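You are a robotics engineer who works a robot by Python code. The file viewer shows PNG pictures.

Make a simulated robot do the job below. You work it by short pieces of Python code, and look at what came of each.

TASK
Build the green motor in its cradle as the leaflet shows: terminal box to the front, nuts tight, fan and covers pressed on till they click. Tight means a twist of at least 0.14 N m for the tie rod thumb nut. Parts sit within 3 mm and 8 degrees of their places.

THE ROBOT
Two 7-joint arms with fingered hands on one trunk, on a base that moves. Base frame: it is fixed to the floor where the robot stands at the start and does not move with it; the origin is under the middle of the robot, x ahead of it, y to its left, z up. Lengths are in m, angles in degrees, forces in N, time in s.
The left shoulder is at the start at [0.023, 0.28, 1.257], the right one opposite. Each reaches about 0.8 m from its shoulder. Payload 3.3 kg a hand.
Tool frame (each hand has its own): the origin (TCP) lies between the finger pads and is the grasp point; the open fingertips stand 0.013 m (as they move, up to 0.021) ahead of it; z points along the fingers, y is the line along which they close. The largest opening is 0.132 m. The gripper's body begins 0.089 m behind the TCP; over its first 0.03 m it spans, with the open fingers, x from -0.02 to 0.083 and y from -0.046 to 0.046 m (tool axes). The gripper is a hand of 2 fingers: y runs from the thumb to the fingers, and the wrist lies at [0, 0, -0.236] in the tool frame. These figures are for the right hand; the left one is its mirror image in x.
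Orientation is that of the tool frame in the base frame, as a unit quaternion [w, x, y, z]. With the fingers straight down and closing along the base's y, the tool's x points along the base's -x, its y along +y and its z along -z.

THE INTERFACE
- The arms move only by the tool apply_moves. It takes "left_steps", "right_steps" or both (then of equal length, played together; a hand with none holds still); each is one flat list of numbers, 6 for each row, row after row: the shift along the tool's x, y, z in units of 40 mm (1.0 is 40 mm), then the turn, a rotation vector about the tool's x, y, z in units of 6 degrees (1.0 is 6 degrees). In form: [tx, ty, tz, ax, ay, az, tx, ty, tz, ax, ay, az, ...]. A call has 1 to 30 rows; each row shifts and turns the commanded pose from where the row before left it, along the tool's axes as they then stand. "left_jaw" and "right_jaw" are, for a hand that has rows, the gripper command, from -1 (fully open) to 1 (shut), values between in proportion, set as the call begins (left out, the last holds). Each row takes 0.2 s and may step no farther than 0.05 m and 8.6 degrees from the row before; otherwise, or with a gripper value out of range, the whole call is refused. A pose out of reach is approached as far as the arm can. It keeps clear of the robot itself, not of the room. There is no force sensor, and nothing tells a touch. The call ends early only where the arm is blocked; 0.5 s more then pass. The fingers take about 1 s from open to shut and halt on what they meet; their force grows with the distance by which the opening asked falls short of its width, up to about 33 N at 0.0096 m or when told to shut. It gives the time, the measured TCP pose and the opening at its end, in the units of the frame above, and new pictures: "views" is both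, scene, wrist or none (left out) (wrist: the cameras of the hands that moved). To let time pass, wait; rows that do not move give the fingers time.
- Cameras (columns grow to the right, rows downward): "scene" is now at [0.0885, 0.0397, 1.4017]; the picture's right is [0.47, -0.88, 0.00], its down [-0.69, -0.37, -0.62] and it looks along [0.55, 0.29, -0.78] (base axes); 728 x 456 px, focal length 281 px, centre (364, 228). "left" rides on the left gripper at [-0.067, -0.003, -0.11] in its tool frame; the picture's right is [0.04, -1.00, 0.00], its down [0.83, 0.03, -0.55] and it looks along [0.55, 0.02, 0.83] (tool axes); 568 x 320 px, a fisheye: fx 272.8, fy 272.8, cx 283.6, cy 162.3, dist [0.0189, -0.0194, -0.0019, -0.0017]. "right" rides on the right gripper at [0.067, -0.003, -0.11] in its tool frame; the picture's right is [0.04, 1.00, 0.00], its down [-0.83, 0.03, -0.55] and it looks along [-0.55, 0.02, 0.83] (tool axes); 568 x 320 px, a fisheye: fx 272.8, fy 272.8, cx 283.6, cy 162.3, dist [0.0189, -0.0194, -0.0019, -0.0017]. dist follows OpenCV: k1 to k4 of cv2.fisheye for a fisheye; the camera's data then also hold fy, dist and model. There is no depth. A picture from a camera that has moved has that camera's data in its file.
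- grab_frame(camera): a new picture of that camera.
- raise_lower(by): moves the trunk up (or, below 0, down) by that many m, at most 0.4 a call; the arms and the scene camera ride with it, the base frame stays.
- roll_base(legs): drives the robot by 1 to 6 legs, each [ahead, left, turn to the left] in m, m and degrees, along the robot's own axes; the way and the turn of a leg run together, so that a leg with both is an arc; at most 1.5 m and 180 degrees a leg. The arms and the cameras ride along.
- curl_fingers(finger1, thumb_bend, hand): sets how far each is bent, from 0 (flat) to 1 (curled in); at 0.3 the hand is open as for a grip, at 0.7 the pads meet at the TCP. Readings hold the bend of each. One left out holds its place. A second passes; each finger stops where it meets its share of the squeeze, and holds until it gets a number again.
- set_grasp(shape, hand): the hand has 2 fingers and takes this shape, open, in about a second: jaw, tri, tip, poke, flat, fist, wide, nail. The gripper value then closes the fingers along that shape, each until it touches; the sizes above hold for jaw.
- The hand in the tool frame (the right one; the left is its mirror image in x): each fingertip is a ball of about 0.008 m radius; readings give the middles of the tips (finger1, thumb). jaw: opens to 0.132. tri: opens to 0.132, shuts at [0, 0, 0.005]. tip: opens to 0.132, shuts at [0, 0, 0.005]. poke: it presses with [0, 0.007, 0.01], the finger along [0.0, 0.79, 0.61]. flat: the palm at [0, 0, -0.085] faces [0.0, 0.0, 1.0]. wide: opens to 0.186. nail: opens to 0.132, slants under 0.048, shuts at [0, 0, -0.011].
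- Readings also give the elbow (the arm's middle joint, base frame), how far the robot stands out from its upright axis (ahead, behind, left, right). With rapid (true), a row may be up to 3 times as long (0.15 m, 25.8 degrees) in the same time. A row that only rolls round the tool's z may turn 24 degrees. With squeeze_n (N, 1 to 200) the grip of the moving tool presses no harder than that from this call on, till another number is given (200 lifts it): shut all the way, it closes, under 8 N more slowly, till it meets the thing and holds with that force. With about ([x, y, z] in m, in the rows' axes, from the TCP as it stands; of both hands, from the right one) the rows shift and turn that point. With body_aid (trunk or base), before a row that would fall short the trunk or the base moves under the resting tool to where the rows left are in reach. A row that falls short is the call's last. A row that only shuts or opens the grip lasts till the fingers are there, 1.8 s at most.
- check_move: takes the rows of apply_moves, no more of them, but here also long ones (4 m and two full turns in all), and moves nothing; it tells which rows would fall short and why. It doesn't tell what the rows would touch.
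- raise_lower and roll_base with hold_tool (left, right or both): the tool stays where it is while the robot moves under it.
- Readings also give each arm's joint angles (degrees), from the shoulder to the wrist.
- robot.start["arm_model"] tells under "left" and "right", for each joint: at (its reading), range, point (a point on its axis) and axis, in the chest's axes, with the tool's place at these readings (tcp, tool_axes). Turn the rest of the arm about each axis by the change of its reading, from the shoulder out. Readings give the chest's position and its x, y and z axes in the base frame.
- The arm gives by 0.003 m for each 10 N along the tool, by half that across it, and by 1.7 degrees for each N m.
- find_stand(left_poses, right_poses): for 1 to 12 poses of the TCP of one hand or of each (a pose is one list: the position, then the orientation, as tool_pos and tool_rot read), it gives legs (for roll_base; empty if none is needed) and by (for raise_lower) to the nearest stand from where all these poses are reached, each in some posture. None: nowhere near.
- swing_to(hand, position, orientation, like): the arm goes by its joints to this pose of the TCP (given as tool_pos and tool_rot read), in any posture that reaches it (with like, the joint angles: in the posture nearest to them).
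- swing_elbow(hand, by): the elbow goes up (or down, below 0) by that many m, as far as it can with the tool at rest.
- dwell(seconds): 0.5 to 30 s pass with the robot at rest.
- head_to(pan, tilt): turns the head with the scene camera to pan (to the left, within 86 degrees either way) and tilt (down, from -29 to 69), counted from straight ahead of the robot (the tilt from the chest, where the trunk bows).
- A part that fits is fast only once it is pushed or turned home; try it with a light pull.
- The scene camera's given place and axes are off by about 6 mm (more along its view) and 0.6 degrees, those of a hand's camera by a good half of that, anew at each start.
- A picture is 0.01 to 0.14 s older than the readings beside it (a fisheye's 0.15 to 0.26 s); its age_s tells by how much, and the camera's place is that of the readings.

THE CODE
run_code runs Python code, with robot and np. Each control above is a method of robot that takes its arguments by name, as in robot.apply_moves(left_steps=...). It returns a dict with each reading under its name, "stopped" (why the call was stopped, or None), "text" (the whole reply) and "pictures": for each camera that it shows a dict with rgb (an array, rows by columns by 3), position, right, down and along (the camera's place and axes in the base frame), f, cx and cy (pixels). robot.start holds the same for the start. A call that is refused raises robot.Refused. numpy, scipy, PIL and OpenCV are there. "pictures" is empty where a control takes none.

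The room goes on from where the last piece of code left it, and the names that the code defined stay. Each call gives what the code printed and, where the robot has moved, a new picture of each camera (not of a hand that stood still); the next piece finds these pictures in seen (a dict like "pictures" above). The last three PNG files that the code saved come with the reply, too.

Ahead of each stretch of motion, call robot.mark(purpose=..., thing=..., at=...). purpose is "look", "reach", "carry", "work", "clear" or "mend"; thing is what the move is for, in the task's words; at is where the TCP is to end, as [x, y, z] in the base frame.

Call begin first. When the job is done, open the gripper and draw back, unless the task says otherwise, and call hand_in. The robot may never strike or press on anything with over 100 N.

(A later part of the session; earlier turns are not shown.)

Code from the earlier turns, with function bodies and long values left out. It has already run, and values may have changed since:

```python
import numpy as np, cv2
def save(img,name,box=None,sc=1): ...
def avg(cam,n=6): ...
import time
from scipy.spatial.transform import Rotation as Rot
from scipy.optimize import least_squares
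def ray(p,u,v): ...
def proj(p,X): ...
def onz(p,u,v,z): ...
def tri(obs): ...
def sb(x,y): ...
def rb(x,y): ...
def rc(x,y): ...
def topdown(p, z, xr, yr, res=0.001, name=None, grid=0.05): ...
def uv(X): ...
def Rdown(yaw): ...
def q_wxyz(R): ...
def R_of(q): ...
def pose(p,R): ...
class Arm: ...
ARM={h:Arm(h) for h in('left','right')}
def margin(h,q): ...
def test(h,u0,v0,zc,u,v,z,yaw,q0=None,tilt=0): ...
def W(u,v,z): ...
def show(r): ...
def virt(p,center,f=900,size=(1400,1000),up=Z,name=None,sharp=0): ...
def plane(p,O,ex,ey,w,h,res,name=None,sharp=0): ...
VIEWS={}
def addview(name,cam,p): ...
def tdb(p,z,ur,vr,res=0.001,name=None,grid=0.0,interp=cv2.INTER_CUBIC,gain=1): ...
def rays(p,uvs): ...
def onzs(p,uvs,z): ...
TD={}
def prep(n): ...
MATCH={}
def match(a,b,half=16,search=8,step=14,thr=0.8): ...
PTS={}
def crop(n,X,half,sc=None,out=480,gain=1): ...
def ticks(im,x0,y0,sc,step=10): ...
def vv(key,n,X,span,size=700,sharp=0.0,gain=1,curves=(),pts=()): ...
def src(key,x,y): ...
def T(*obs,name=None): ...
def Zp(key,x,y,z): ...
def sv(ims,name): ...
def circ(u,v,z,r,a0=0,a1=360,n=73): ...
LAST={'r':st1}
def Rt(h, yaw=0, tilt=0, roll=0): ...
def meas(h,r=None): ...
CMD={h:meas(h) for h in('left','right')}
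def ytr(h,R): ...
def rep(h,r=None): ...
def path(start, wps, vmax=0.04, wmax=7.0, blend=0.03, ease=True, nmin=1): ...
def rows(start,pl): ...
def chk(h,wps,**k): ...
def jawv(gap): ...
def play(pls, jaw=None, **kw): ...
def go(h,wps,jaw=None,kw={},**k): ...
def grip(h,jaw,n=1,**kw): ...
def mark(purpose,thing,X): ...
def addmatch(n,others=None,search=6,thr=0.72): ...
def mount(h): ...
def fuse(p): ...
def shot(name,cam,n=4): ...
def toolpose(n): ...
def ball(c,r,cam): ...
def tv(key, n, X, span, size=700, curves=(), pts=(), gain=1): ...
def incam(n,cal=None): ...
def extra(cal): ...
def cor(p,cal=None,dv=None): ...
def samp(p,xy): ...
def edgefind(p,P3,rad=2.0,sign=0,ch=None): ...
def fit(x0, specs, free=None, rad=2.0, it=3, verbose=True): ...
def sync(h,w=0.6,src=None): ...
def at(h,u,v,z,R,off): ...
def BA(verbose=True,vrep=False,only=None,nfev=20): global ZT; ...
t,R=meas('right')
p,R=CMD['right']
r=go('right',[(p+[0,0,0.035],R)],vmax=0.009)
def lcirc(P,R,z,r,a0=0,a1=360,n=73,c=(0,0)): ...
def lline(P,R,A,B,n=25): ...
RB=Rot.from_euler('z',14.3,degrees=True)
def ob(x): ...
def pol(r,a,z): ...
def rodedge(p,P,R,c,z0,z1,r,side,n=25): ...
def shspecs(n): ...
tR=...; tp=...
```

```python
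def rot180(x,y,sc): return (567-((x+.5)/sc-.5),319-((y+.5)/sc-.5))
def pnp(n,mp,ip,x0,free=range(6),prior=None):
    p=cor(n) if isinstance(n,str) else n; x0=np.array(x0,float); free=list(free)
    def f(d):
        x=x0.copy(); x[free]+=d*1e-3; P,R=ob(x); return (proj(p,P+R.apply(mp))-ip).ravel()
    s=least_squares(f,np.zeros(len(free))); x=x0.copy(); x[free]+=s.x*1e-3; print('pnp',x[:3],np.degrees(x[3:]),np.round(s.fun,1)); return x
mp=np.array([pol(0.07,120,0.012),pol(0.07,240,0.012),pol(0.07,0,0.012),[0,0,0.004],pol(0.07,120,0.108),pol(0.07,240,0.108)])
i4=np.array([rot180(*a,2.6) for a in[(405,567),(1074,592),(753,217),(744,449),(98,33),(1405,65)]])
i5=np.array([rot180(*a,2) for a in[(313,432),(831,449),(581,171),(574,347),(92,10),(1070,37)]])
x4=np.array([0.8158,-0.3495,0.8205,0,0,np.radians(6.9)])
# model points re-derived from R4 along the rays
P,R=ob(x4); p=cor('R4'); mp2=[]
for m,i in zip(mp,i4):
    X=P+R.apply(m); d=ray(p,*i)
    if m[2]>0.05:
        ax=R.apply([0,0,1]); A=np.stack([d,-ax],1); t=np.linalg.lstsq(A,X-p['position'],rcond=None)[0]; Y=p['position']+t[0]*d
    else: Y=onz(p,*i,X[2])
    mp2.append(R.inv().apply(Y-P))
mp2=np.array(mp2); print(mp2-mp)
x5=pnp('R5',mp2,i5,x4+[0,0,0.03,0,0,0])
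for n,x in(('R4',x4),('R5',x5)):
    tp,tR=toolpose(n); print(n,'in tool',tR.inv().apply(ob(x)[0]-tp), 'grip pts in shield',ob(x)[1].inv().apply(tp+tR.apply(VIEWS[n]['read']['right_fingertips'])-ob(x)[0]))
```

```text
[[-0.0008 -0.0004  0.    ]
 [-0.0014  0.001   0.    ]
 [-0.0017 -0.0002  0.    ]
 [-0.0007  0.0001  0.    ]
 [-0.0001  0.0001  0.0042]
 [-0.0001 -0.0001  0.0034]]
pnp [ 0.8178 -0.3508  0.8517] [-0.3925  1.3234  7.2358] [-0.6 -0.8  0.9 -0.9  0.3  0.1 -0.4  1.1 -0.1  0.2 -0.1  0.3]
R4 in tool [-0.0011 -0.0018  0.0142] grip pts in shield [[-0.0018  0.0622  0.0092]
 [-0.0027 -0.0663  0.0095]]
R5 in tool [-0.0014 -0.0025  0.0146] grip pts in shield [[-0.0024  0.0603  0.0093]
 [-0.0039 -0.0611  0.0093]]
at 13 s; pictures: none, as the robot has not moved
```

```python
HELD={}
def sethold(h,x,tp,tR):
    P,R=ob(x); HELD[h]=(tR.inv().apply(P-tp),tR.inv()*R)
def toolfor(h,x):
    P,R=ob(np.array(x,float)); o,Ro=HELD[h]; tR=R*Ro.inv(); return (P-tR.apply(o),tR)
def objat(h,tp,tR):
    o,Ro=HELD[h]; P=tp+tR.apply(o); R=RB.inv()*tR*Ro; z=R.apply([0,0,1]); rv=np.cross([0,0,1],z); rv*=np.arcsin(min(1,np.linalg.norm(rv)))/max(1e-9,np.linalg.norm(rv))
    return np.r_[uv(P),rv[:2],(Rot.from_rotvec(rv).inv()*R).as_rotvec()[2]]
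sethold('right',x5,*toolpose('R5'))
CR=np.array([0.567,-0.0108]); CY=np.radians(-0.45); ZC=0.860
wps=[toolfor('right',[0.80,-0.35,0.95,0,0,0.12]),toolfor('right',[0.76,-0.32,1.025,0,0,0.1]),toolfor('right',[0.60,-0.09,1.025,0,0,0.0]),toolfor('right',[*CR,0.97,0,0,CY]),toolfor('right',[*CR,0.885,0,0,CY])]
chk('right',wps)
r=go('right',wps,vmax=0.024,blend=0.05)
shot('R6','right',4); shot('S6','scene',2)
save(VIEWS['R6']['rgb'][::-1,::-1],'a.png',None,2.6)
```

```text
18 rows: every row is in reach
right fingertips at the last pose, as now bent (base frame): [[0.535, 0.188, 0.894], [0.563, 0.07, 0.893]]
right t 19.8 stop None uvz [ 0.5625 -0.0092  0.8993] ytr [-0.52  7.09 -0.41] err mm [-1.3 -0.9  0. ] deg [-0.22  0.35 -0.3 ] gap 0.1008 tips [[0.0002, 0.0578, 0.0052], [0.0004, -0.0616, 0.0054]] q [95.1, -16.5, -107.1, 96.7, -73.6, -4.8, 113.3]
at 20 s; pictures: scene, right, a.png
```

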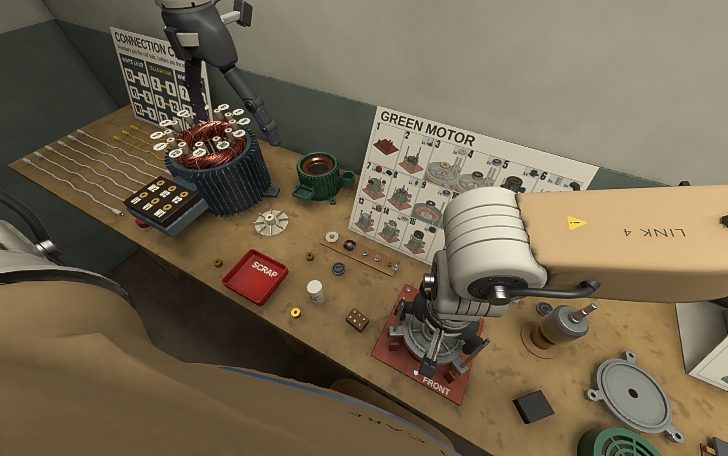

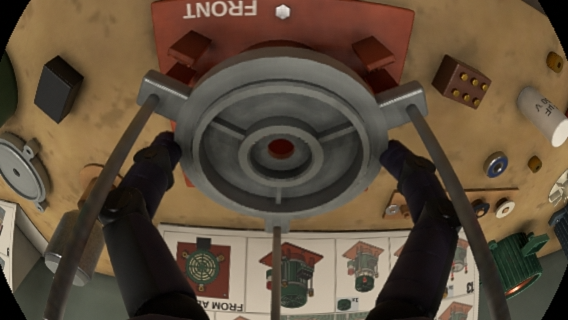

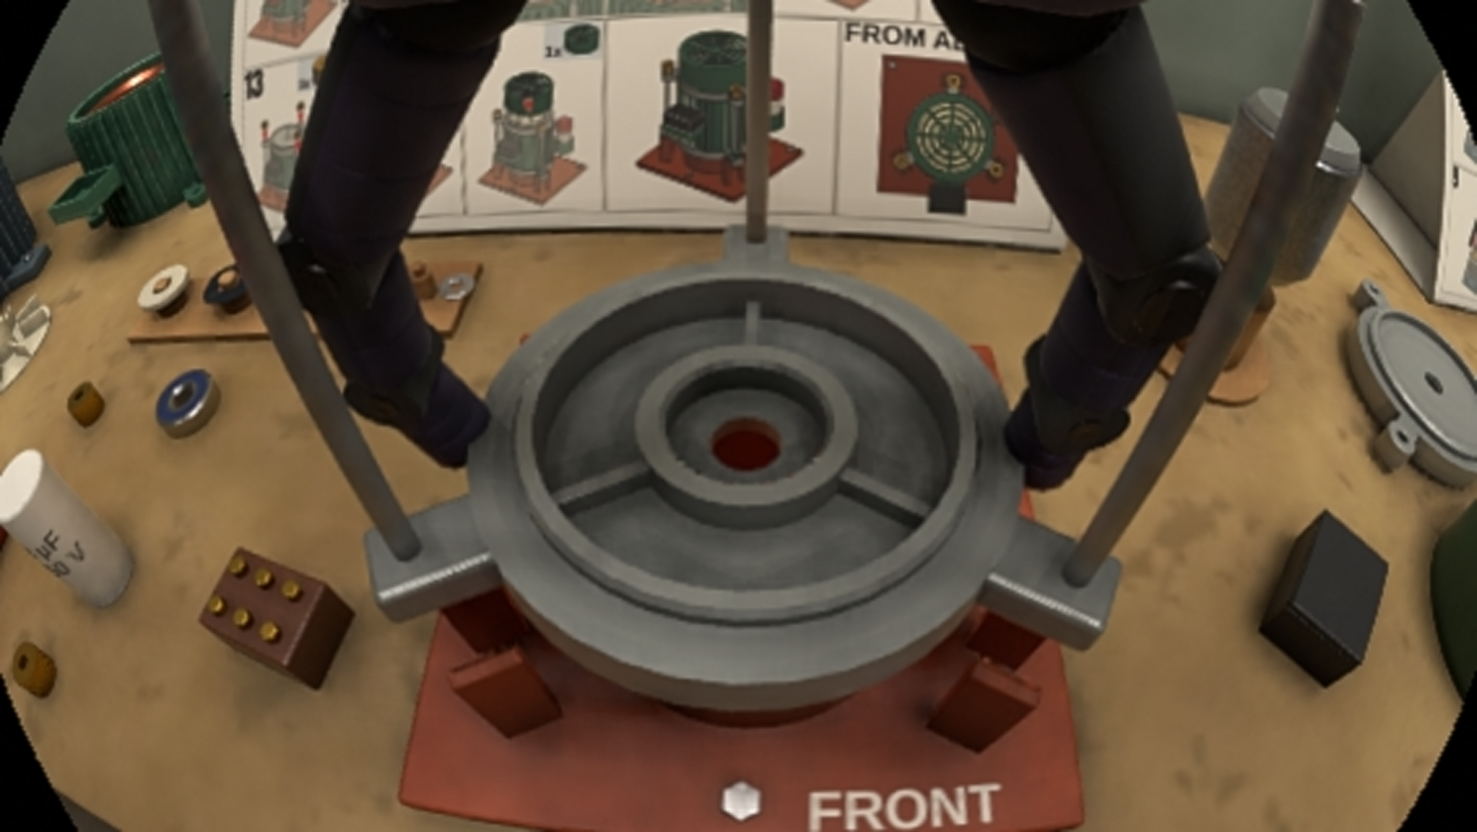

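```python
def loc(n,others=None,search=6,thr=0.72,maxv=8):
    prep(n); ma=TD[n][1]
    cand=[(int((TD[a][1]&ma).sum()),a) for a in (others or TD) if a!=n]
    got=[]
    for s,a in cand:
        k=match(a,n,search=search,thr=thr); got.append((k,a))
    got.sort(reverse=True)
    for k,a in got[maxv:]: MATCH.pop((a,n),None)
    print(n,'matches',[(a,k) for k,a in got[:maxv] if k>2])
    if got[0][0]>2:
        BA(only=[n],vrep=True)
    if VIEWS[n]['cam']!='scene':
        tp,tR=toolpose(n); print('tool',uv(tp),ytr(VIEWS[n]['cam'],tR))
loc('R6')
print('screw F',uv(onz(cor('R6'),*rot180(741,800,2.6),0.8305)))
i6=np.array([rot180(*a,2.6) for a in[(404,550),(1077,576),(756,236),(746,448)]])
tp,tR=toolpose('R6'); x6=objat('right',tp,tR); print(x6)
x6=pnp('R6',mp2[:4],i6,x6)
cs=[s[1](x6) for s in shspecs('R6')]+[circ(*CR,ZC,0.045,140,220),lcirc(*ob(x6),0,0.056,140,220),lcirc(*ob(x6),0.012,0.056,140,220)]
sv([vv('g','R6',W(*CR,0.89),0.22,size=1100,curves=cs,gain=1.3)],'a.png')
```

```text
R6 matches [('S2', 117), ('S1', 102), ('S0', 85), ('R0', 82), ('R1', 61), ('L1', 15), ('R2', 7)]
S0 R6 80 0.64 | R0 R6 80 0.62 | S1 R6 80 0.40 | R1 R6 61 0.51 | L1 R6 15 1.00 | R2 R6 7 0.98 | S2 R6 80 0.47 | 
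R6 [ 1.2 -0.6 -1.7] [-0.05  0.1  -0.  ] | 
tool [ 0.5608 -0.0079  0.9003] [-0.41  7.14 -0.49]
screw F [ 0.5033 -0.0109  0.8305]
[ 0.564  -0.0103  0.886   0.0045  0.0054 -0.0001]
pnp [ 0.5645 -0.0098  0.8853] [-0.422   4.3081 -0.7773] [-0.2  0.  -0.2 -0.2  0.1 -0.1  0.3  0.3]
at 20 s; pictures: a.png
```

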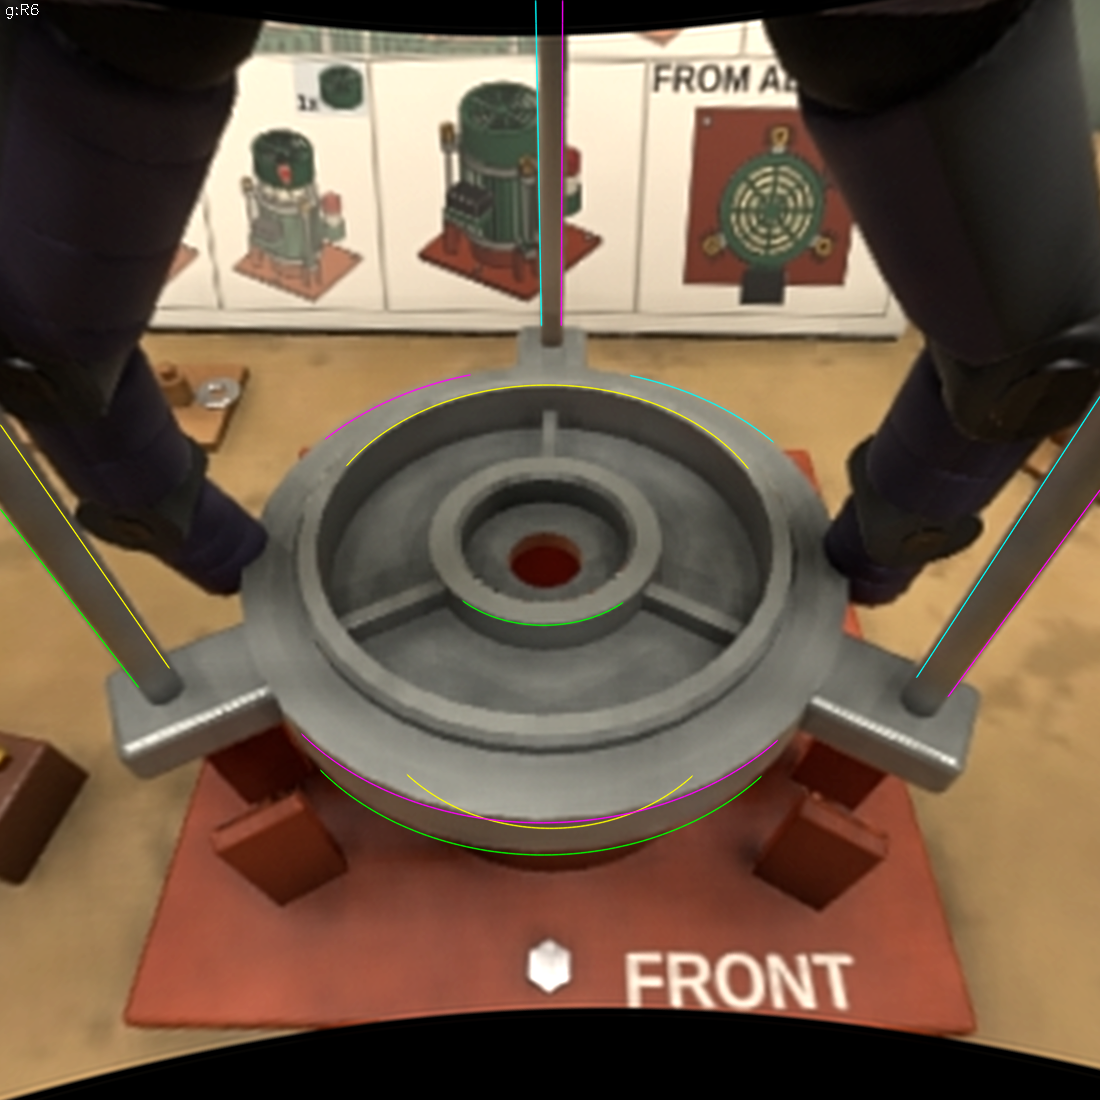

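```python
sethold('right',x6,tp,tR); CMD['right']=(tp,tR)
wps=[toolfor('right',[*CR,0.876,0,np.radians(0.8),CY]),toolfor('right',[*CR,0.8598,0,np.radians(0.5),CY])]
chk('right',wps)
r=go('right',wps,vmax=0.005,blend=0.003,wmax=2)
shot('R7','right',4)
loc('R7')
tp,tR=toolpose('R7'); x7=objat('right',tp,tR); print(x7)
cs=[s[1](x7) for s in shspecs('R7')]+[lcirc(*ob(x7),0,0.056,140,220),lcirc(*ob(x7),0.012,0.056,140,220)]
sv([vv('g','R7',W(*CR,0.87),0.22,size=1100,curves=cs,gain=1.3)],'a.png')
```

```text
1 rows: every row is in reach
right fingertips at the last pose, as now bent (base frame): [[0.536, 0.187, 0.869], [0.565, 0.07, 0.867]]
right t 21.5 stop None uvz [ 0.5636 -0.0097  0.8747] ytr [-0.28 10.83 -0.64] err mm [ 1.3 -0.7  0.2] deg [0.34 0.11 0.12] gap 0.1008 tips [[0.0002, 0.0578, 0.0052], [0.0004, -0.0616, 0.0054]] q [87.1, -17.0, -107.6, 95.1, -77.4, -15.4, 112.8]
R7 matches [('R6', 107), ('S2', 94), ('S0', 58), ('S1', 53), ('R0', 38), ('R1', 21), ('L1', 15), ('R2', 4)]
S0 R7 58 0.49 | R0 R7 38 0.55 | S1 R7 53 0.43 | R1 R7 21 0.48 | L1 R7 15 1.19 | R2 R7 4 1.71 | S2 R7 80 0.44 | R6 R7 80 0.41 | 
R7 [ 0.5  1.2 -2.3] [ 0.05 -0.03  0.12] | 
tool [ 0.5632 -0.0093  0.8765] [-0.45 10.83 -0.72]
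[ 0.5679 -0.0111  0.8618 -0.0039  0.0106 -0.0136]
at 21 s; pictures: scene, right, a.png
```

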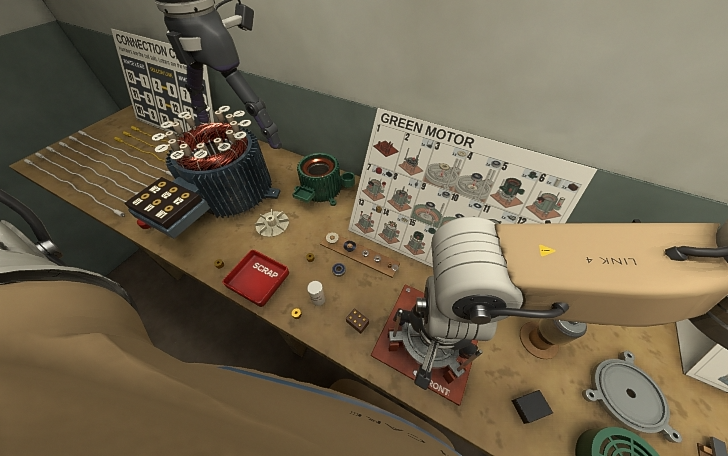

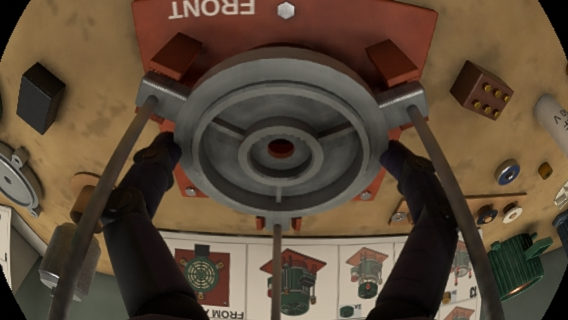

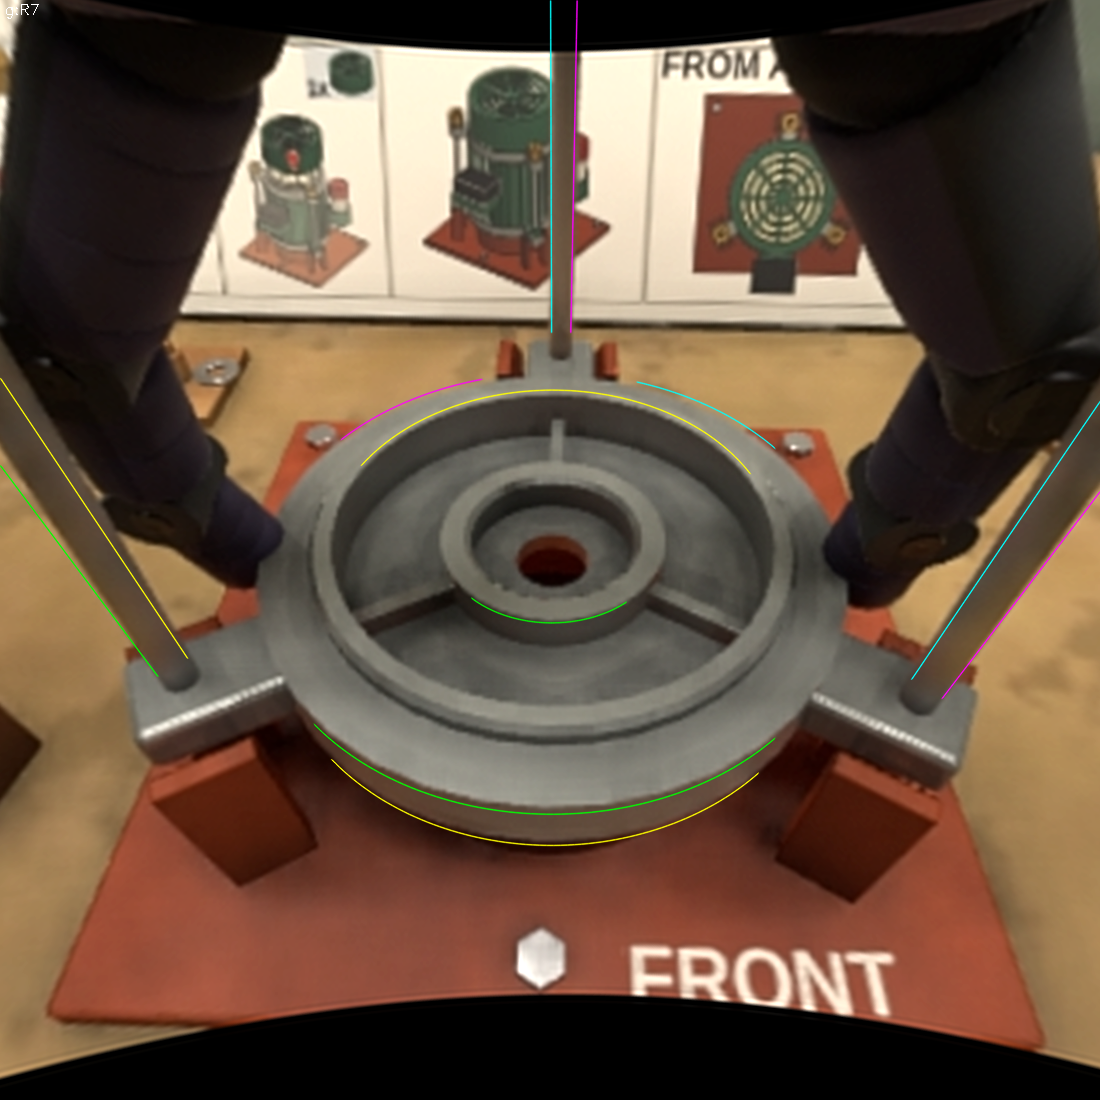

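```python
vv('g','R7',W(*CR,0.87),0.22,size=1100)
PTS['sF']+= [src('g',541,958),('R6',*rot180(741,800,2.6))]
PTS['sBL']+=[src('g',321,436)]; PTS['sBR']+=[src('g',797,443)]
for n in VIEWS: prep(n)
for (a,b) in list(MATCH): match(a,b,search=3,thr=0.75)
t0=time.time(); BA(vrep=True); print(time.time()-t0)
for k in PTS: print(k,uv(tri([(cor(v),a,b) for v,a,b in PTS[k]])[0]),tri([(cor(v),a,b) for v,a,b in PTS[k]])[1])
tp,tR=toolpose('R7'); x7=objat('right',tp,tR); print(x7)
sv([vv('a','R7',W(*CR,0.865)+RB.apply(pol(0.07,a,0)),0.05,size=500,gain=1.6) for a in(120,0,240)],'a.png')
```

```text
S0 R0 80 0.50 | S0 L0 24 0.76 | S0 S1 80 0.40 | S0 R1 80 0.42 | S0 L1 80 0.73 | R0 S1 80 0.44 | R0 R1 80 0.47 | L0 S1 9 0.36 | L0 L1 9 1.04 | S1 R1 80 0.36 | S1 L1 80 0.44 | R1 L1 80 0.59 | R0 L0 5 0.89 | R0 L1 80 0.60 | S0 R2 18 0.68 | R0 R2 35 0.50 | S1 R2 71 0.30 | R1 R2 58 0.32 | S0 S2 80 0.43 | R0 S2 80 0.49 | L0 S2 9 0.39 | S1 S2 80 0.24 | R1 S2 80 0.40 | L1 S2 80 0.53 | R2 S2 73 0.32 | L1 R2 15 0.49 | R0 R3 3 0.57 | S1 R3 14 0.35 | R1 R3 7 0.56 | R2 R3 28 0.32 | S2 R3 16 0.27 | R2 R4 32 0.44 | R3 R4 39 0.27 | S2 R4 18 0.30 | S0 R6 80 0.50 | R0 R6 80 0.49 | S1 R6 80 0.39 | R1 R6 80 0.34 | L1 R6 13 0.99 | R2 R6 9 0.46 | S2 R6 80 0.39 | S0 R7 80 0.44 | R0 R7 80 0.44 | S1 R7 80 0.41 | R1 R7 76 0.42 | L1 R7 18 1.15 | R2 R7 7 0.68 | S2 R7 80 0.43 | R6 R7 80 0.37 | 
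cost 516.940233801959 tips [-1.   0.1  0.1 -0.3 -0.7 -0.6 -0.2  1.2]
scene [-3.63  0.58  4.25] [-0.57 -0.2  -0.06] +- [0.89 0.89 0.86] [0.1 0.1 0.1]
right [ 0.25 -0.39 -6.63] [ 0.25 -0.11 -0.05] +- [0.4  0.33 0.57] [0.05 0.05 0.06]
left [-0.18  0.77 -2.59] [ 0.01  0.39 -0.09] +- [0.42 0.41 0.55] [0.1  0.09 0.08]
ZT 0.8201816047855559 0.5661990602938918
L0 [ 0.  -0.2 -0.2] [ 0.04  0.12 -0.11] | L1 [ 0.5 -0.1  0.3] [-0.01 -0.02  0.04] | R0 [ 0.1 -0.2 -0.1] [ 0.03 -0.01 -0.06] | R1 [0.2 1.3 1.5] [ 0.08  0.01 -0.07] | R2 [ 0.3 -0.3  0.1] [-0.   -0.02 -0.03] | R3 [-0.1  0.5  1. ] [-0.02 -0.06  0.01] | R4 [-1.2 -0.5 -0.6] [-0.  0. -0.] | R6 [ 1.1 -1.1 -0.9] [-0.06  0.12  0.01] | R7 [ 0.1  0.6 -1.6] [-0.02  0.03  0.15] | S0 [ 0.7 -0.3 -0.3] [-0.   -0.01  0.02] | S1 [-0.1  0.1  0.3] [-0.01 -0.01 -0.  ] | S2 [-0.6  0.2  0.1] [-0.01  0.01 -0.02] | 
4.720189571380615
sBL [0.6498 0.0644 0.8301] [array([0., 0.]), array([0.1, 0.2]), array([0., 0.]), array([-0.2, -0.4])]
sBR [ 0.6487 -0.0874  0.8304] [array([-0. ,  0.1]), array([0.3, 0.1]), array([ 0.3, -0.1]), array([-0.3, -0.8])]
sF [ 0.503  -0.0107  0.8302] [array([-0. ,  0.2]), array([-0.1,  0.1]), array([ 0., -0.]), array([0.2, 0.2]), array([ 0.3, -0.1])]
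[ 0.568  -0.0113  0.861  -0.0027  0.0095 -0.0132]
at 21 s; pictures: a.png
```

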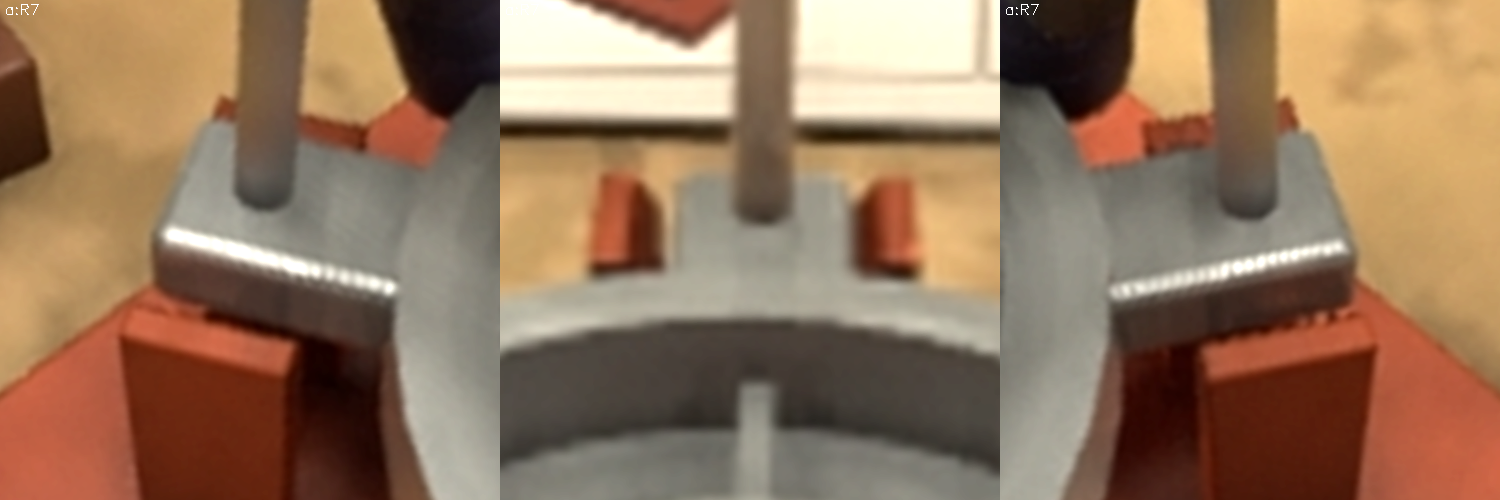

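```python
CMD['right']=(tp,tR)
p,R=CMD['right']
r=go('right',[(p+W(-0.0008,0.0004,-0.0016),R)])
mark('clear','lower end shield with tie rods',W(0.56,-0.25,1.03))
r=grip('right',jawv(0.127),squeeze_n=200)
p,R=CMD['right']
r=go('right',[(p+W(0.002,0,0.16),Rt('right',-0.4,6)),(W(0.56,-0.25,1.04),Rt('right',0,0))],vmax=0.035,blend=0.025)
shot('S8','scene',3); shot('R8','right',4)
def chest():
    r=LAST['r']; return np.array(r['chest position']),np.array(r['chest axes']).T
def ikw(h,p,R,q0,mid=0.3):
    c,M=chest(); M=Rot.from_matrix(M).as_matrix(); q,e=ARM[h].ik(M.T@(p-c),M.T@R.as_matrix(),q0,mid=mid); return np.round(q),round(e,4)
def fkw(h,q):
    c,M=chest(); p,R,pts,_=ARM[h].fk(q,True); return c+M@p,Rot.from_matrix(M@R),c+pts@M.T
qs=[120,10,-110,90,-65,30,-60]
for n,t,y in [('hover',(0.60,0.285,1.12),0),('felt',(0.695,0.285,0.85),0),('seat',(0.567,-0.011,0.88),0),('seat hi',(0.567,-0.011,1.05),0),('stator',(0.83,0.415,0.9),0)]:
    for q0 in (LAST['r']['left_joint angles'],qs,[120,10,-110,90,-65,30,90]):
        print(n,*ikw('left',W(*t),Rt('left',y),q0))
```

```text
right t 21.9 stop None uvz [ 0.5634 -0.0096  0.8744] ytr [-0.27 10.93 -0.51] err mm [ 0.8 -0.5  0.3] deg [ 0.25 -0.03 -0.16] gap 0.1007 tips [[0.0002, 0.0578, 0.0052], [0.0004, -0.0616, 0.0054]] q [87.1, -17.2, -107.7, 94.9, -77.5, -15.4, 112.9]
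right t 23.0 stop None uvz [ 0.564  -0.0099  0.8715] ytr [-0.64 11.07 -0.76] err mm [ 1.5 -0.8 -2.6] deg [ 0.07 -0.18  0.2 ] gap 0.1265 tips [[-0.0001, 0.071, 0.0051], [-0.0001, -0.0728, 0.0035]] q [86.8, -17.1, -107.9, 94.8, -77.1, -15.7, 112.9]
right t 26.6 stop None uvz [ 0.5596 -0.2511  1.0367] ytr [-0.05  0.58 -0.04] err mm [-0.4 -1.1 -3.3] deg [-0.04 -0.58  0.05] gap 0.1266 tips [[-0.0001, 0.071, 0.0051], [0.0005, -0.0715, 0.004]] q [126.4, 34.5, -110.9, 136.3, -69.2, 19.6, 100.1]
hover [ -50.  147.  105.  144.  -84.   34. -172.] 0.4014
hover [ 143.   43. -122.  120.  -78.   35.   70.] 0.0
hover [ 143.   43. -122.  120.  -78.   35.   70.] 0.0
felt [ -66.  147.   65.  144.  -84.  -16. -172.] 0.4591
felt [  87.   36. -109.   83.  -68.   -1.   48.] 0.0
felt [  87.   36. -109.   83.  -68.   -1.   48.] 0.0
seat [ -66.  147.  103.  144.  -65.   28. -172.] 0.4288
seat [  93.  -11. -111.   94.  -68.    1.  104.] 0.0
seat [  93.  -11. -111.   94.  -68.    1.  104.] 0.0
seat hi [ -24.  147.   98.  144.  -34.   43. -172.] 0.3203
seat hi [ 125.   -7. -104.  103.  -64.   29.  112.] 0.0
seat hi [ 125.   -7. -104.  103.  -64.   29.  112.] 0.0
stator [ -66.  147.   23.  144.  -84.  -48. -172.] 0.5004
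stator [  88.   16. -147.   19.  -53.   52.   24.] 0.0304
stator [  92.   19. -147.   30.  -49.   47.   30.] 0.0286
at 27 s; pictures: scene, right
```

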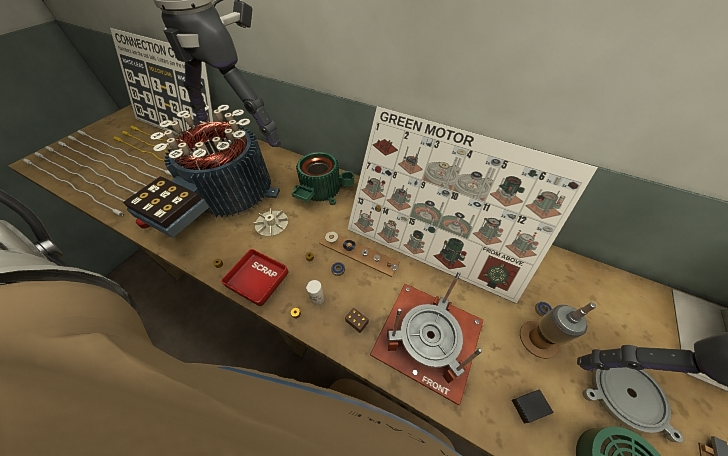

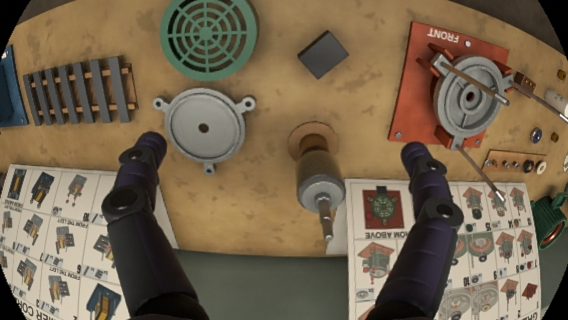

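```python
loc('R8'); loc('S8'); sync('right',0.7,toolpose('R8'))
sv([vv('a','S8',W(*CR,0.92),0.22),vv('b','R8',W(*CR,0.92),0.22)],'a.png')
q0=np.array(LAST['r']['left_joint angles'])
for q1 in ([143,43,-122,120,-78,35,70],ikw('left',W(0.63,0.28,1.07),Rt('left',0),qs)[0]):
    print(q1)
    for t in np.linspace(0,1,11):
        q=q0+t*(np.array(q1)-q0); p,R,pts=fkw('left',q); print(round(t,1),uv(p),'z',uv(R.apply([0,0,1])),'elbow',uv(pts[3]),'wrist',uv(pts[5]))
```

```text
R8 matches [('S0', 304), ('S2', 286), ('S1', 284), ('S6', 276), ('R1', 242), ('R0', 222), ('R7', 122), ('R6', 113)]
S0 R8 80 0.54 | R0 R8 80 0.48 | S1 R8 80 0.42 | R1 R8 80 0.35 | S2 R8 80 0.39 | R6 R8 80 0.54 | R7 R8 80 0.62 | S6 R8 80 0.57 | 
R8 [-0.   0.3 -0.5] [ 0.02 -0.02 -0.03] | 
tool [ 0.5592 -0.2508  1.0375] [-0.02  0.52 -0.02]
S8 matches [('S2', 753), ('S1', 728), ('S6', 643), ('S0', 416), ('R1', 295), ('R8', 269), ('R0', 221), ('L1', 144)]
S0 S8 80 0.48 | R0 S8 80 0.56 | S1 S8 80 0.23 | R1 S8 80 0.41 | L1 S8 80 0.60 | S2 S8 80 0.18 | S6 S8 80 0.47 | R8 S8 80 0.40 | 
S8 [-0.5  0.4  0.3] [-0.    0.01 -0.01] | 
[143, 43, -122, 120, -78, 35, 70]
0.0 [0.6153 0.3777 1.1575] z [ 0.0025 -0.     -1.    ] elbow [0.3931 0.4095 1.4881] wrist [0.6148 0.3778 1.3938]
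0.1 [0.5871 0.4333 1.1668] z [ 0.1162 -0.1076 -0.9874] elbow [0.3281 0.4562 1.4684] wrist [0.5596 0.4589 1.4001]
0.2 [0.5628 0.4536 1.148 ] z [ 0.2036 -0.2528 -0.9458] elbow [0.2816 0.4948 1.4247] wrist [0.5146 0.5134 1.3715]
0.3 [0.5548 0.4392 1.1171] z [ 0.2505 -0.4153 -0.8745] elbow [0.2622 0.5235 1.3684] wrist [0.4956 0.5375 1.3238]
0.4 [0.5619 0.3977 1.0906] z [ 0.2391 -0.5661 -0.7889] elbow [0.2721 0.5412 1.3137] wrist [0.5054 0.5315 1.277 ]
0.5 [0.5742 0.3415 1.0772] z [ 0.1653 -0.6731 -0.7209] elbow [0.3067 0.5474 1.2739] wrist [0.5351 0.5006 1.2475]
0.6 [0.5821 0.2855 1.0753] z [ 0.0503 -0.7081 -0.7043] elbow [0.3558 0.5425 1.2587] wrist [0.5701 0.4529 1.2417]
0.7 [0.5831 0.2441 1.0783] z [-0.0614 -0.6532 -0.7547] elbow [0.4064 0.5274 1.2718] wrist [0.5976 0.3985 1.2566]
0.8 [0.5825 0.2279 1.0824] z [-0.1208 -0.5051 -0.8545] elbow [0.4453 0.5036 1.3105] wrist [0.611  0.3473 1.2843]
0.9 [0.5873 0.2419 1.0916] z [-0.0992 -0.2775 -0.9556] elbow [0.4624 0.4725 1.3671] wrist [0.6108 0.3075 1.3174]
1.0 [0.5982 0.2842 1.1171] z [-0.0071  0.0015 -1.    ] elbow [0.4521 0.436  1.4302] wrist [0.5998 0.2839 1.3534]
[ 132.   41. -121.  115.  -76.   26.   68.]
0.0 [0.6153 0.3777 1.1575] z [ 0.0025 -0.     -1.    ] elbow [0.3931 0.4095 1.4881] wrist [0.6148 0.3778 1.3938]
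0.1 [0.5905 0.4367 1.1626] z [ 0.1162 -0.0995 -0.9882] elbow [0.3322 0.4569 1.4672] wrist [0.563  0.4603 1.3962]
0.2 [0.5677 0.4616 1.1397] z [ 0.2007 -0.2314 -0.9519] elbow [0.2884 0.4959 1.4237] wrist [0.5202 0.5164 1.3646]
0.3 [0.5598 0.4518 1.103 ] z [ 0.246  -0.3808 -0.8913] elbow [0.2699 0.5246 1.3681] wrist [0.5016 0.5419 1.3136]
0.4 [0.5672 0.4131 1.0688] z [ 0.2387 -0.5233 -0.818 ] elbow [0.2791 0.5419 1.3129] wrist [0.5107 0.5368 1.2621]
0.5 [0.5813 0.3572 1.0471] z [ 0.1745 -0.6294 -0.7573] elbow [0.3125 0.5474 1.2708] wrist [0.5401 0.506  1.226 ]
0.6 [0.5929 0.299  1.0382] z [ 0.0696 -0.6706 -0.7386] elbow [0.3612 0.5413 1.2508] wrist [0.5764 0.4575 1.2127]
0.7 [0.5984 0.2532 1.0367] z [-0.038  -0.6264 -0.7786] elbow [0.4138 0.5248 1.2574] wrist [0.6074 0.4013 1.2207]
0.8 [0.6021 0.2318 1.0383] z [-0.1016 -0.4895 -0.8661] elbow [0.4583 0.4992 1.2895] wrist [0.6261 0.3475 1.2429]
0.9 [0.6115 0.241  1.0459] z [-0.0875 -0.2686 -0.9593] elbow [0.4847 0.4662 1.341 ] wrist [0.6322 0.3046 1.2726]
1.0 [0.6296 0.2804 1.0706] z [ 0.0039  0.0118 -0.9999] elbow [0.4867 0.4277 1.4024] wrist [0.6287 0.2777 1.3069]
at 27 s; pictures: a.png
```

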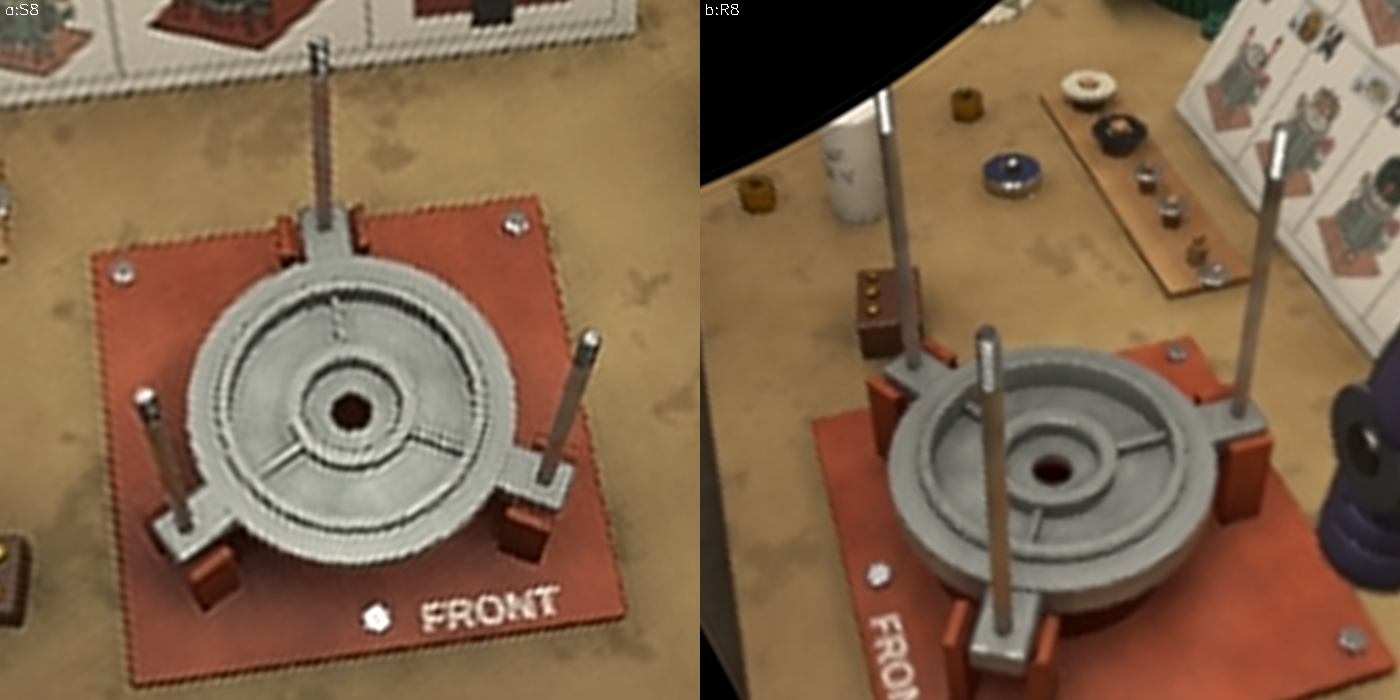

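```python
print('rod tops',T(('a',320,42),('b',580,131)),T(('a',146,397),('b',183,95)),T(('a',591,338),('b',288,334)))
mark('reach','felt washer',W(0.69,0.285,0.85))
p=W(0.63,0.28,1.07); R=Rt('left',0)
r=robot.swing_to(hand='left',position=[float(a) for a in p],orientation=[float(a) for a in q_wxyz(R)],like=[132,41,-121,115,-76,26,68]); LAST['r']=r; CMD['left']=(p,R); rep('left')
r=robot.set_grasp(shape='nail',hand='left'); LAST['r']=r; rep('left'); print(r['left_bend'])
shot('L9','left',8); loc('L9')
save(VIEWS['L9']['rgb'][::-1,::-1],'a.png',None,2.6)
```

```text
rod tops (array([ 0.6367, -0.0121,  0.9867]), array([-0.2,  0.3, -0.1,  0.5])) (array([0.5336, 0.0494, 0.9838]), array([-0.2,  0.5, -0. ,  0.7])) (array([ 0.5322, -0.0717,  0.9874]), array([-0. ,  0.2, -0. ,  0.3]))
left t 32.0 stop None uvz [0.631  0.2797 1.0694] ytr [-0.16 -0.01 -0.11] err mm [ 1.  -0.3 -0.6] deg [-0.11 -0.01  0.16] gap 0.1318 tips [[-0.0002, 0.074, 0.0054], [0.0005, -0.0749, 0.0053]] q [129.9, 42.5, -117.0, 115.4, -78.7, 25.6, 68.8]
left t 32.9 stop None uvz [0.6311 0.2796 1.0693] ytr [-0.16 -0.01 -0.11] err mm [ 1.1 -0.4 -0.7] deg [-0.11 -0.01  0.16] gap 0.1318 tips [[-0.0002, 0.074, 0.0054], [0.0005, -0.0749, 0.0053]] q [129.9, 42.4, -117.0, 115.4, -78.7, 25.6, 68.8]
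[0.3, 0.3]
L9 matches [('S8', 267), ('S2', 258), ('S1', 256), ('S6', 234), ('S0', 228), ('R1', 211), ('L1', 129), ('R8', 117)]
S0 L9 80 0.75 | S1 L9 80 0.44 | R1 L9 80 0.46 | L1 L9 80 0.45 | S2 L9 80 0.52 | S6 L9 80 0.70 | R8 L9 80 0.75 | S8 L9 80 0.48 | 
L9 [ 1.8 -0.4 -1.4] [ 0.23 -0.12 -0.08] | 
tool [0.6297 0.2806 1.07  ] [-0.15 -0.21 -0.24]
at 33 s; pictures: scene, left, a.png
```

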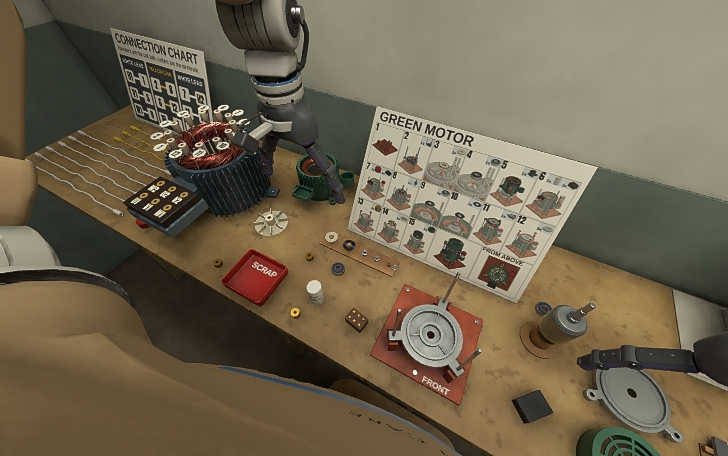

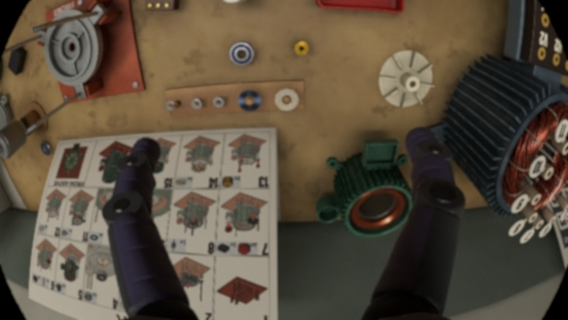

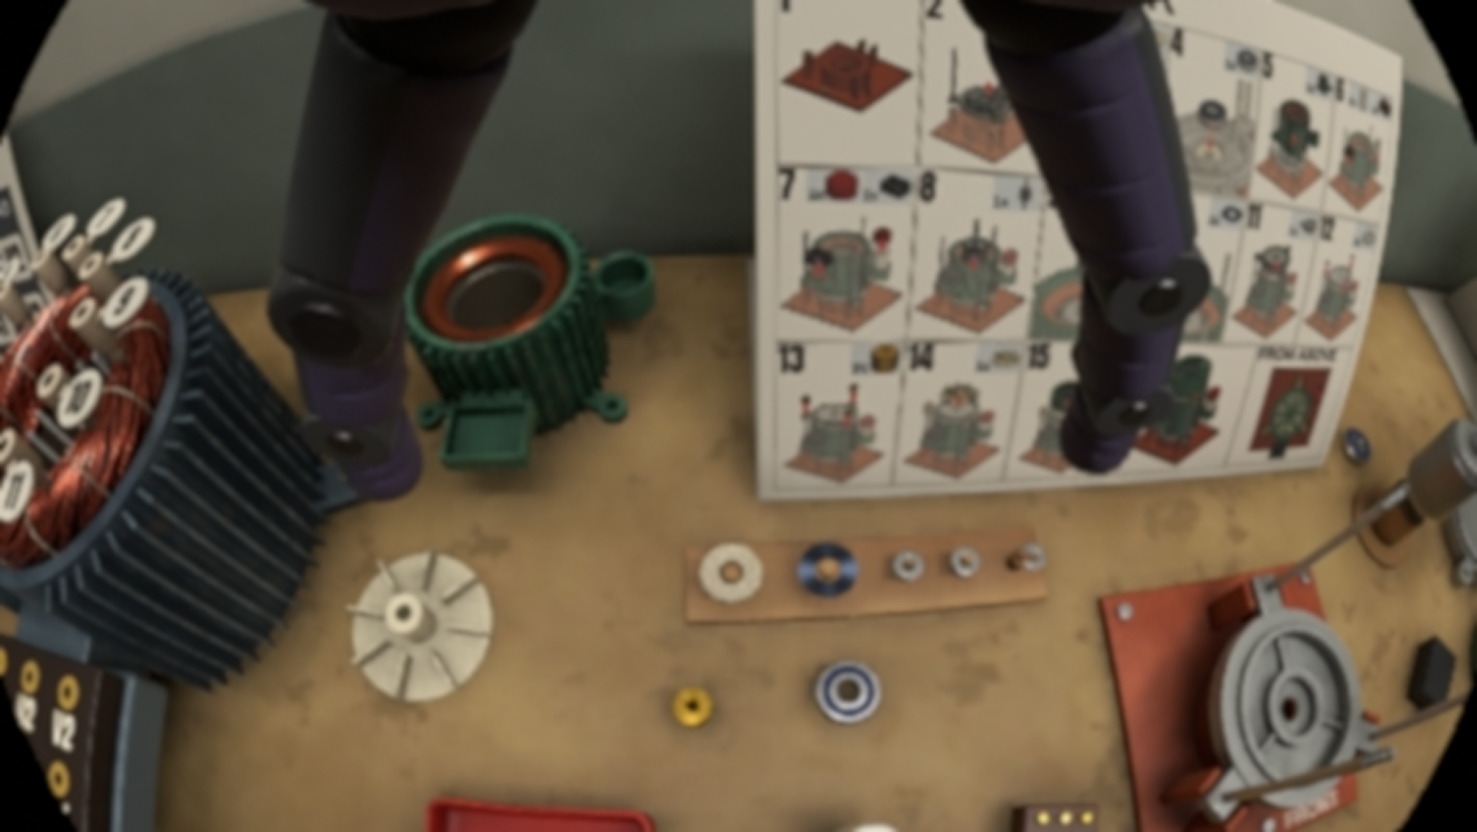

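```python
BA()
for (a,b) in list(MATCH):
    if 'L9' in(a,b): prep(a);prep(b);match(a,b,search=3,thr=0.75)
BA()
X=W(0.69,0.265,0.835)
sv([vv('a','L9',X,0.1,size=500),vv('b','R7',X,0.1,size=500),vv('c','S8',X,0.1,size=500)],'a.png')
sv([vv('d','R6',X,0.1,size=500),vv('e','R1',X,0.1,size=500),vv('f','R0',X,0.1,size=500)],'b.png')
X=W(0.69,0.15,0.835)
sv([vv('g','L9',X,0.11,size=500),vv('h','R7',X,0.11,size=500),vv('i','R1',X,0.11,size=500)],'c.png')
```

```text
cost 852.8744200792137 tips [-0.5 -0.2  0.3 -0.5 -1.  -0.2 -1.   1.7]
scene [-3.37  0.79  4.86] [-0.56 -0.18 -0.04] +- [0.7  0.71 0.73] [0.08 0.08 0.08]
right [ 0.06 -0.23 -6.47] [ 0.26 -0.13 -0.03] +- [0.36 0.32 0.53] [0.05 0.05 0.05]
left [ 0.52  0.74 -2.9 ] [ 0.1   0.28 -0.1 ] +- [0.32 0.34 0.5 ] [0.08 0.07 0.07]
ZT 0.8202165944516312 0.5287621407941414
L9 [ 0.6 -0.1 -0.7] [ 0.13 -0.04 -0.04] | R0 [ 0.1 -0.   0.3] [ 0.01 -0.   -0.05] | R1 [0.1 1.4 1.8] [ 0.08  0.   -0.05] | R2 [ 0.3 -0.4  0.1] [-0.   -0.03 -0.03] | R3 [-0.2  0.4  0.9] [-0.02 -0.07  0.  ] | R4 [-1.3 -0.6 -0.7] [-0.    0.   -0.01] | R6 [ 1.  -0.9 -0.7] [-0.07  0.11  0.01] | R7 [-0.   0.7 -1.5] [-0.05  0.02  0.16] | R8 [-0.   0.3 -0.3] [ 0.02 -0.02 -0.02] | S0 [ 0.8 -0.5 -0.2] [ 0.   -0.02  0.02] | S1 [ 0.  -0.   0.1] [-0.   -0.01  0.  ] | S2 [-0.4 -0.  -0.1] [-0.02  0.01 -0.01] | S6 [-0.3  0.3  0. ] [ 0.01 -0.   -0.01] | S8 [-0.2  0.3  0.2] [-0.01  0.   -0.  ] | 
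cost 830.0328349778606 tips [-0.5 -0.2  0.4 -0.5 -1.1 -0.2 -1.   1.6]
scene [-3.36  0.79  4.87] [-0.57 -0.18 -0.04] +- [0.7  0.71 0.74] [0.08 0.08 0.08]
right [ 0.04 -0.23 -6.49] [ 0.27 -0.13 -0.03] +- [0.36 0.32 0.53] [0.05 0.05 0.05]
left [ 0.52  0.78 -2.85] [ 0.1   0.29 -0.1 ] +- [0.32 0.35 0.51] [0.08 0.07 0.07]
ZT 0.8202274491119815 0.528897124370392
L9 [ 0.6 -0.1 -0.7] [ 0.14 -0.05 -0.04] | R0 [ 0.1 -0.   0.3] [ 0.01 -0.01 -0.05] | R1 [0.1 1.4 1.8] [ 0.08 -0.   -0.06] | R2 [ 0.3 -0.4  0.1] [-0.   -0.03 -0.03] | R3 [-0.2  0.4  0.9] [-0.02 -0.07  0.  ] | R4 [-1.3 -0.6 -0.7] [ 0.    0.   -0.01] | R6 [ 1.  -1.  -0.7] [-0.07  0.11  0.01] | R7 [-0.1  0.7 -1.5] [-0.05  0.02  0.16] | R8 [-0.   0.3 -0.3] [ 0.02 -0.02 -0.02] | S0 [ 0.8 -0.5 -0.2] [ 0.   -0.02  0.02] | S1 [ 0.1 -0.   0.1] [-0.01 -0.01  0.  ] | S2 [-0.4  0.  -0.1] [-0.02  0.01 -0.01] | S6 [-0.3  0.3  0.1] [ 0.01  0.01 -0.01] | S8 [-0.2  0.3  0.2] [-0.01 -0.   -0.  ] |
at 33 s; pictures: a.png, b.png, c.png
```

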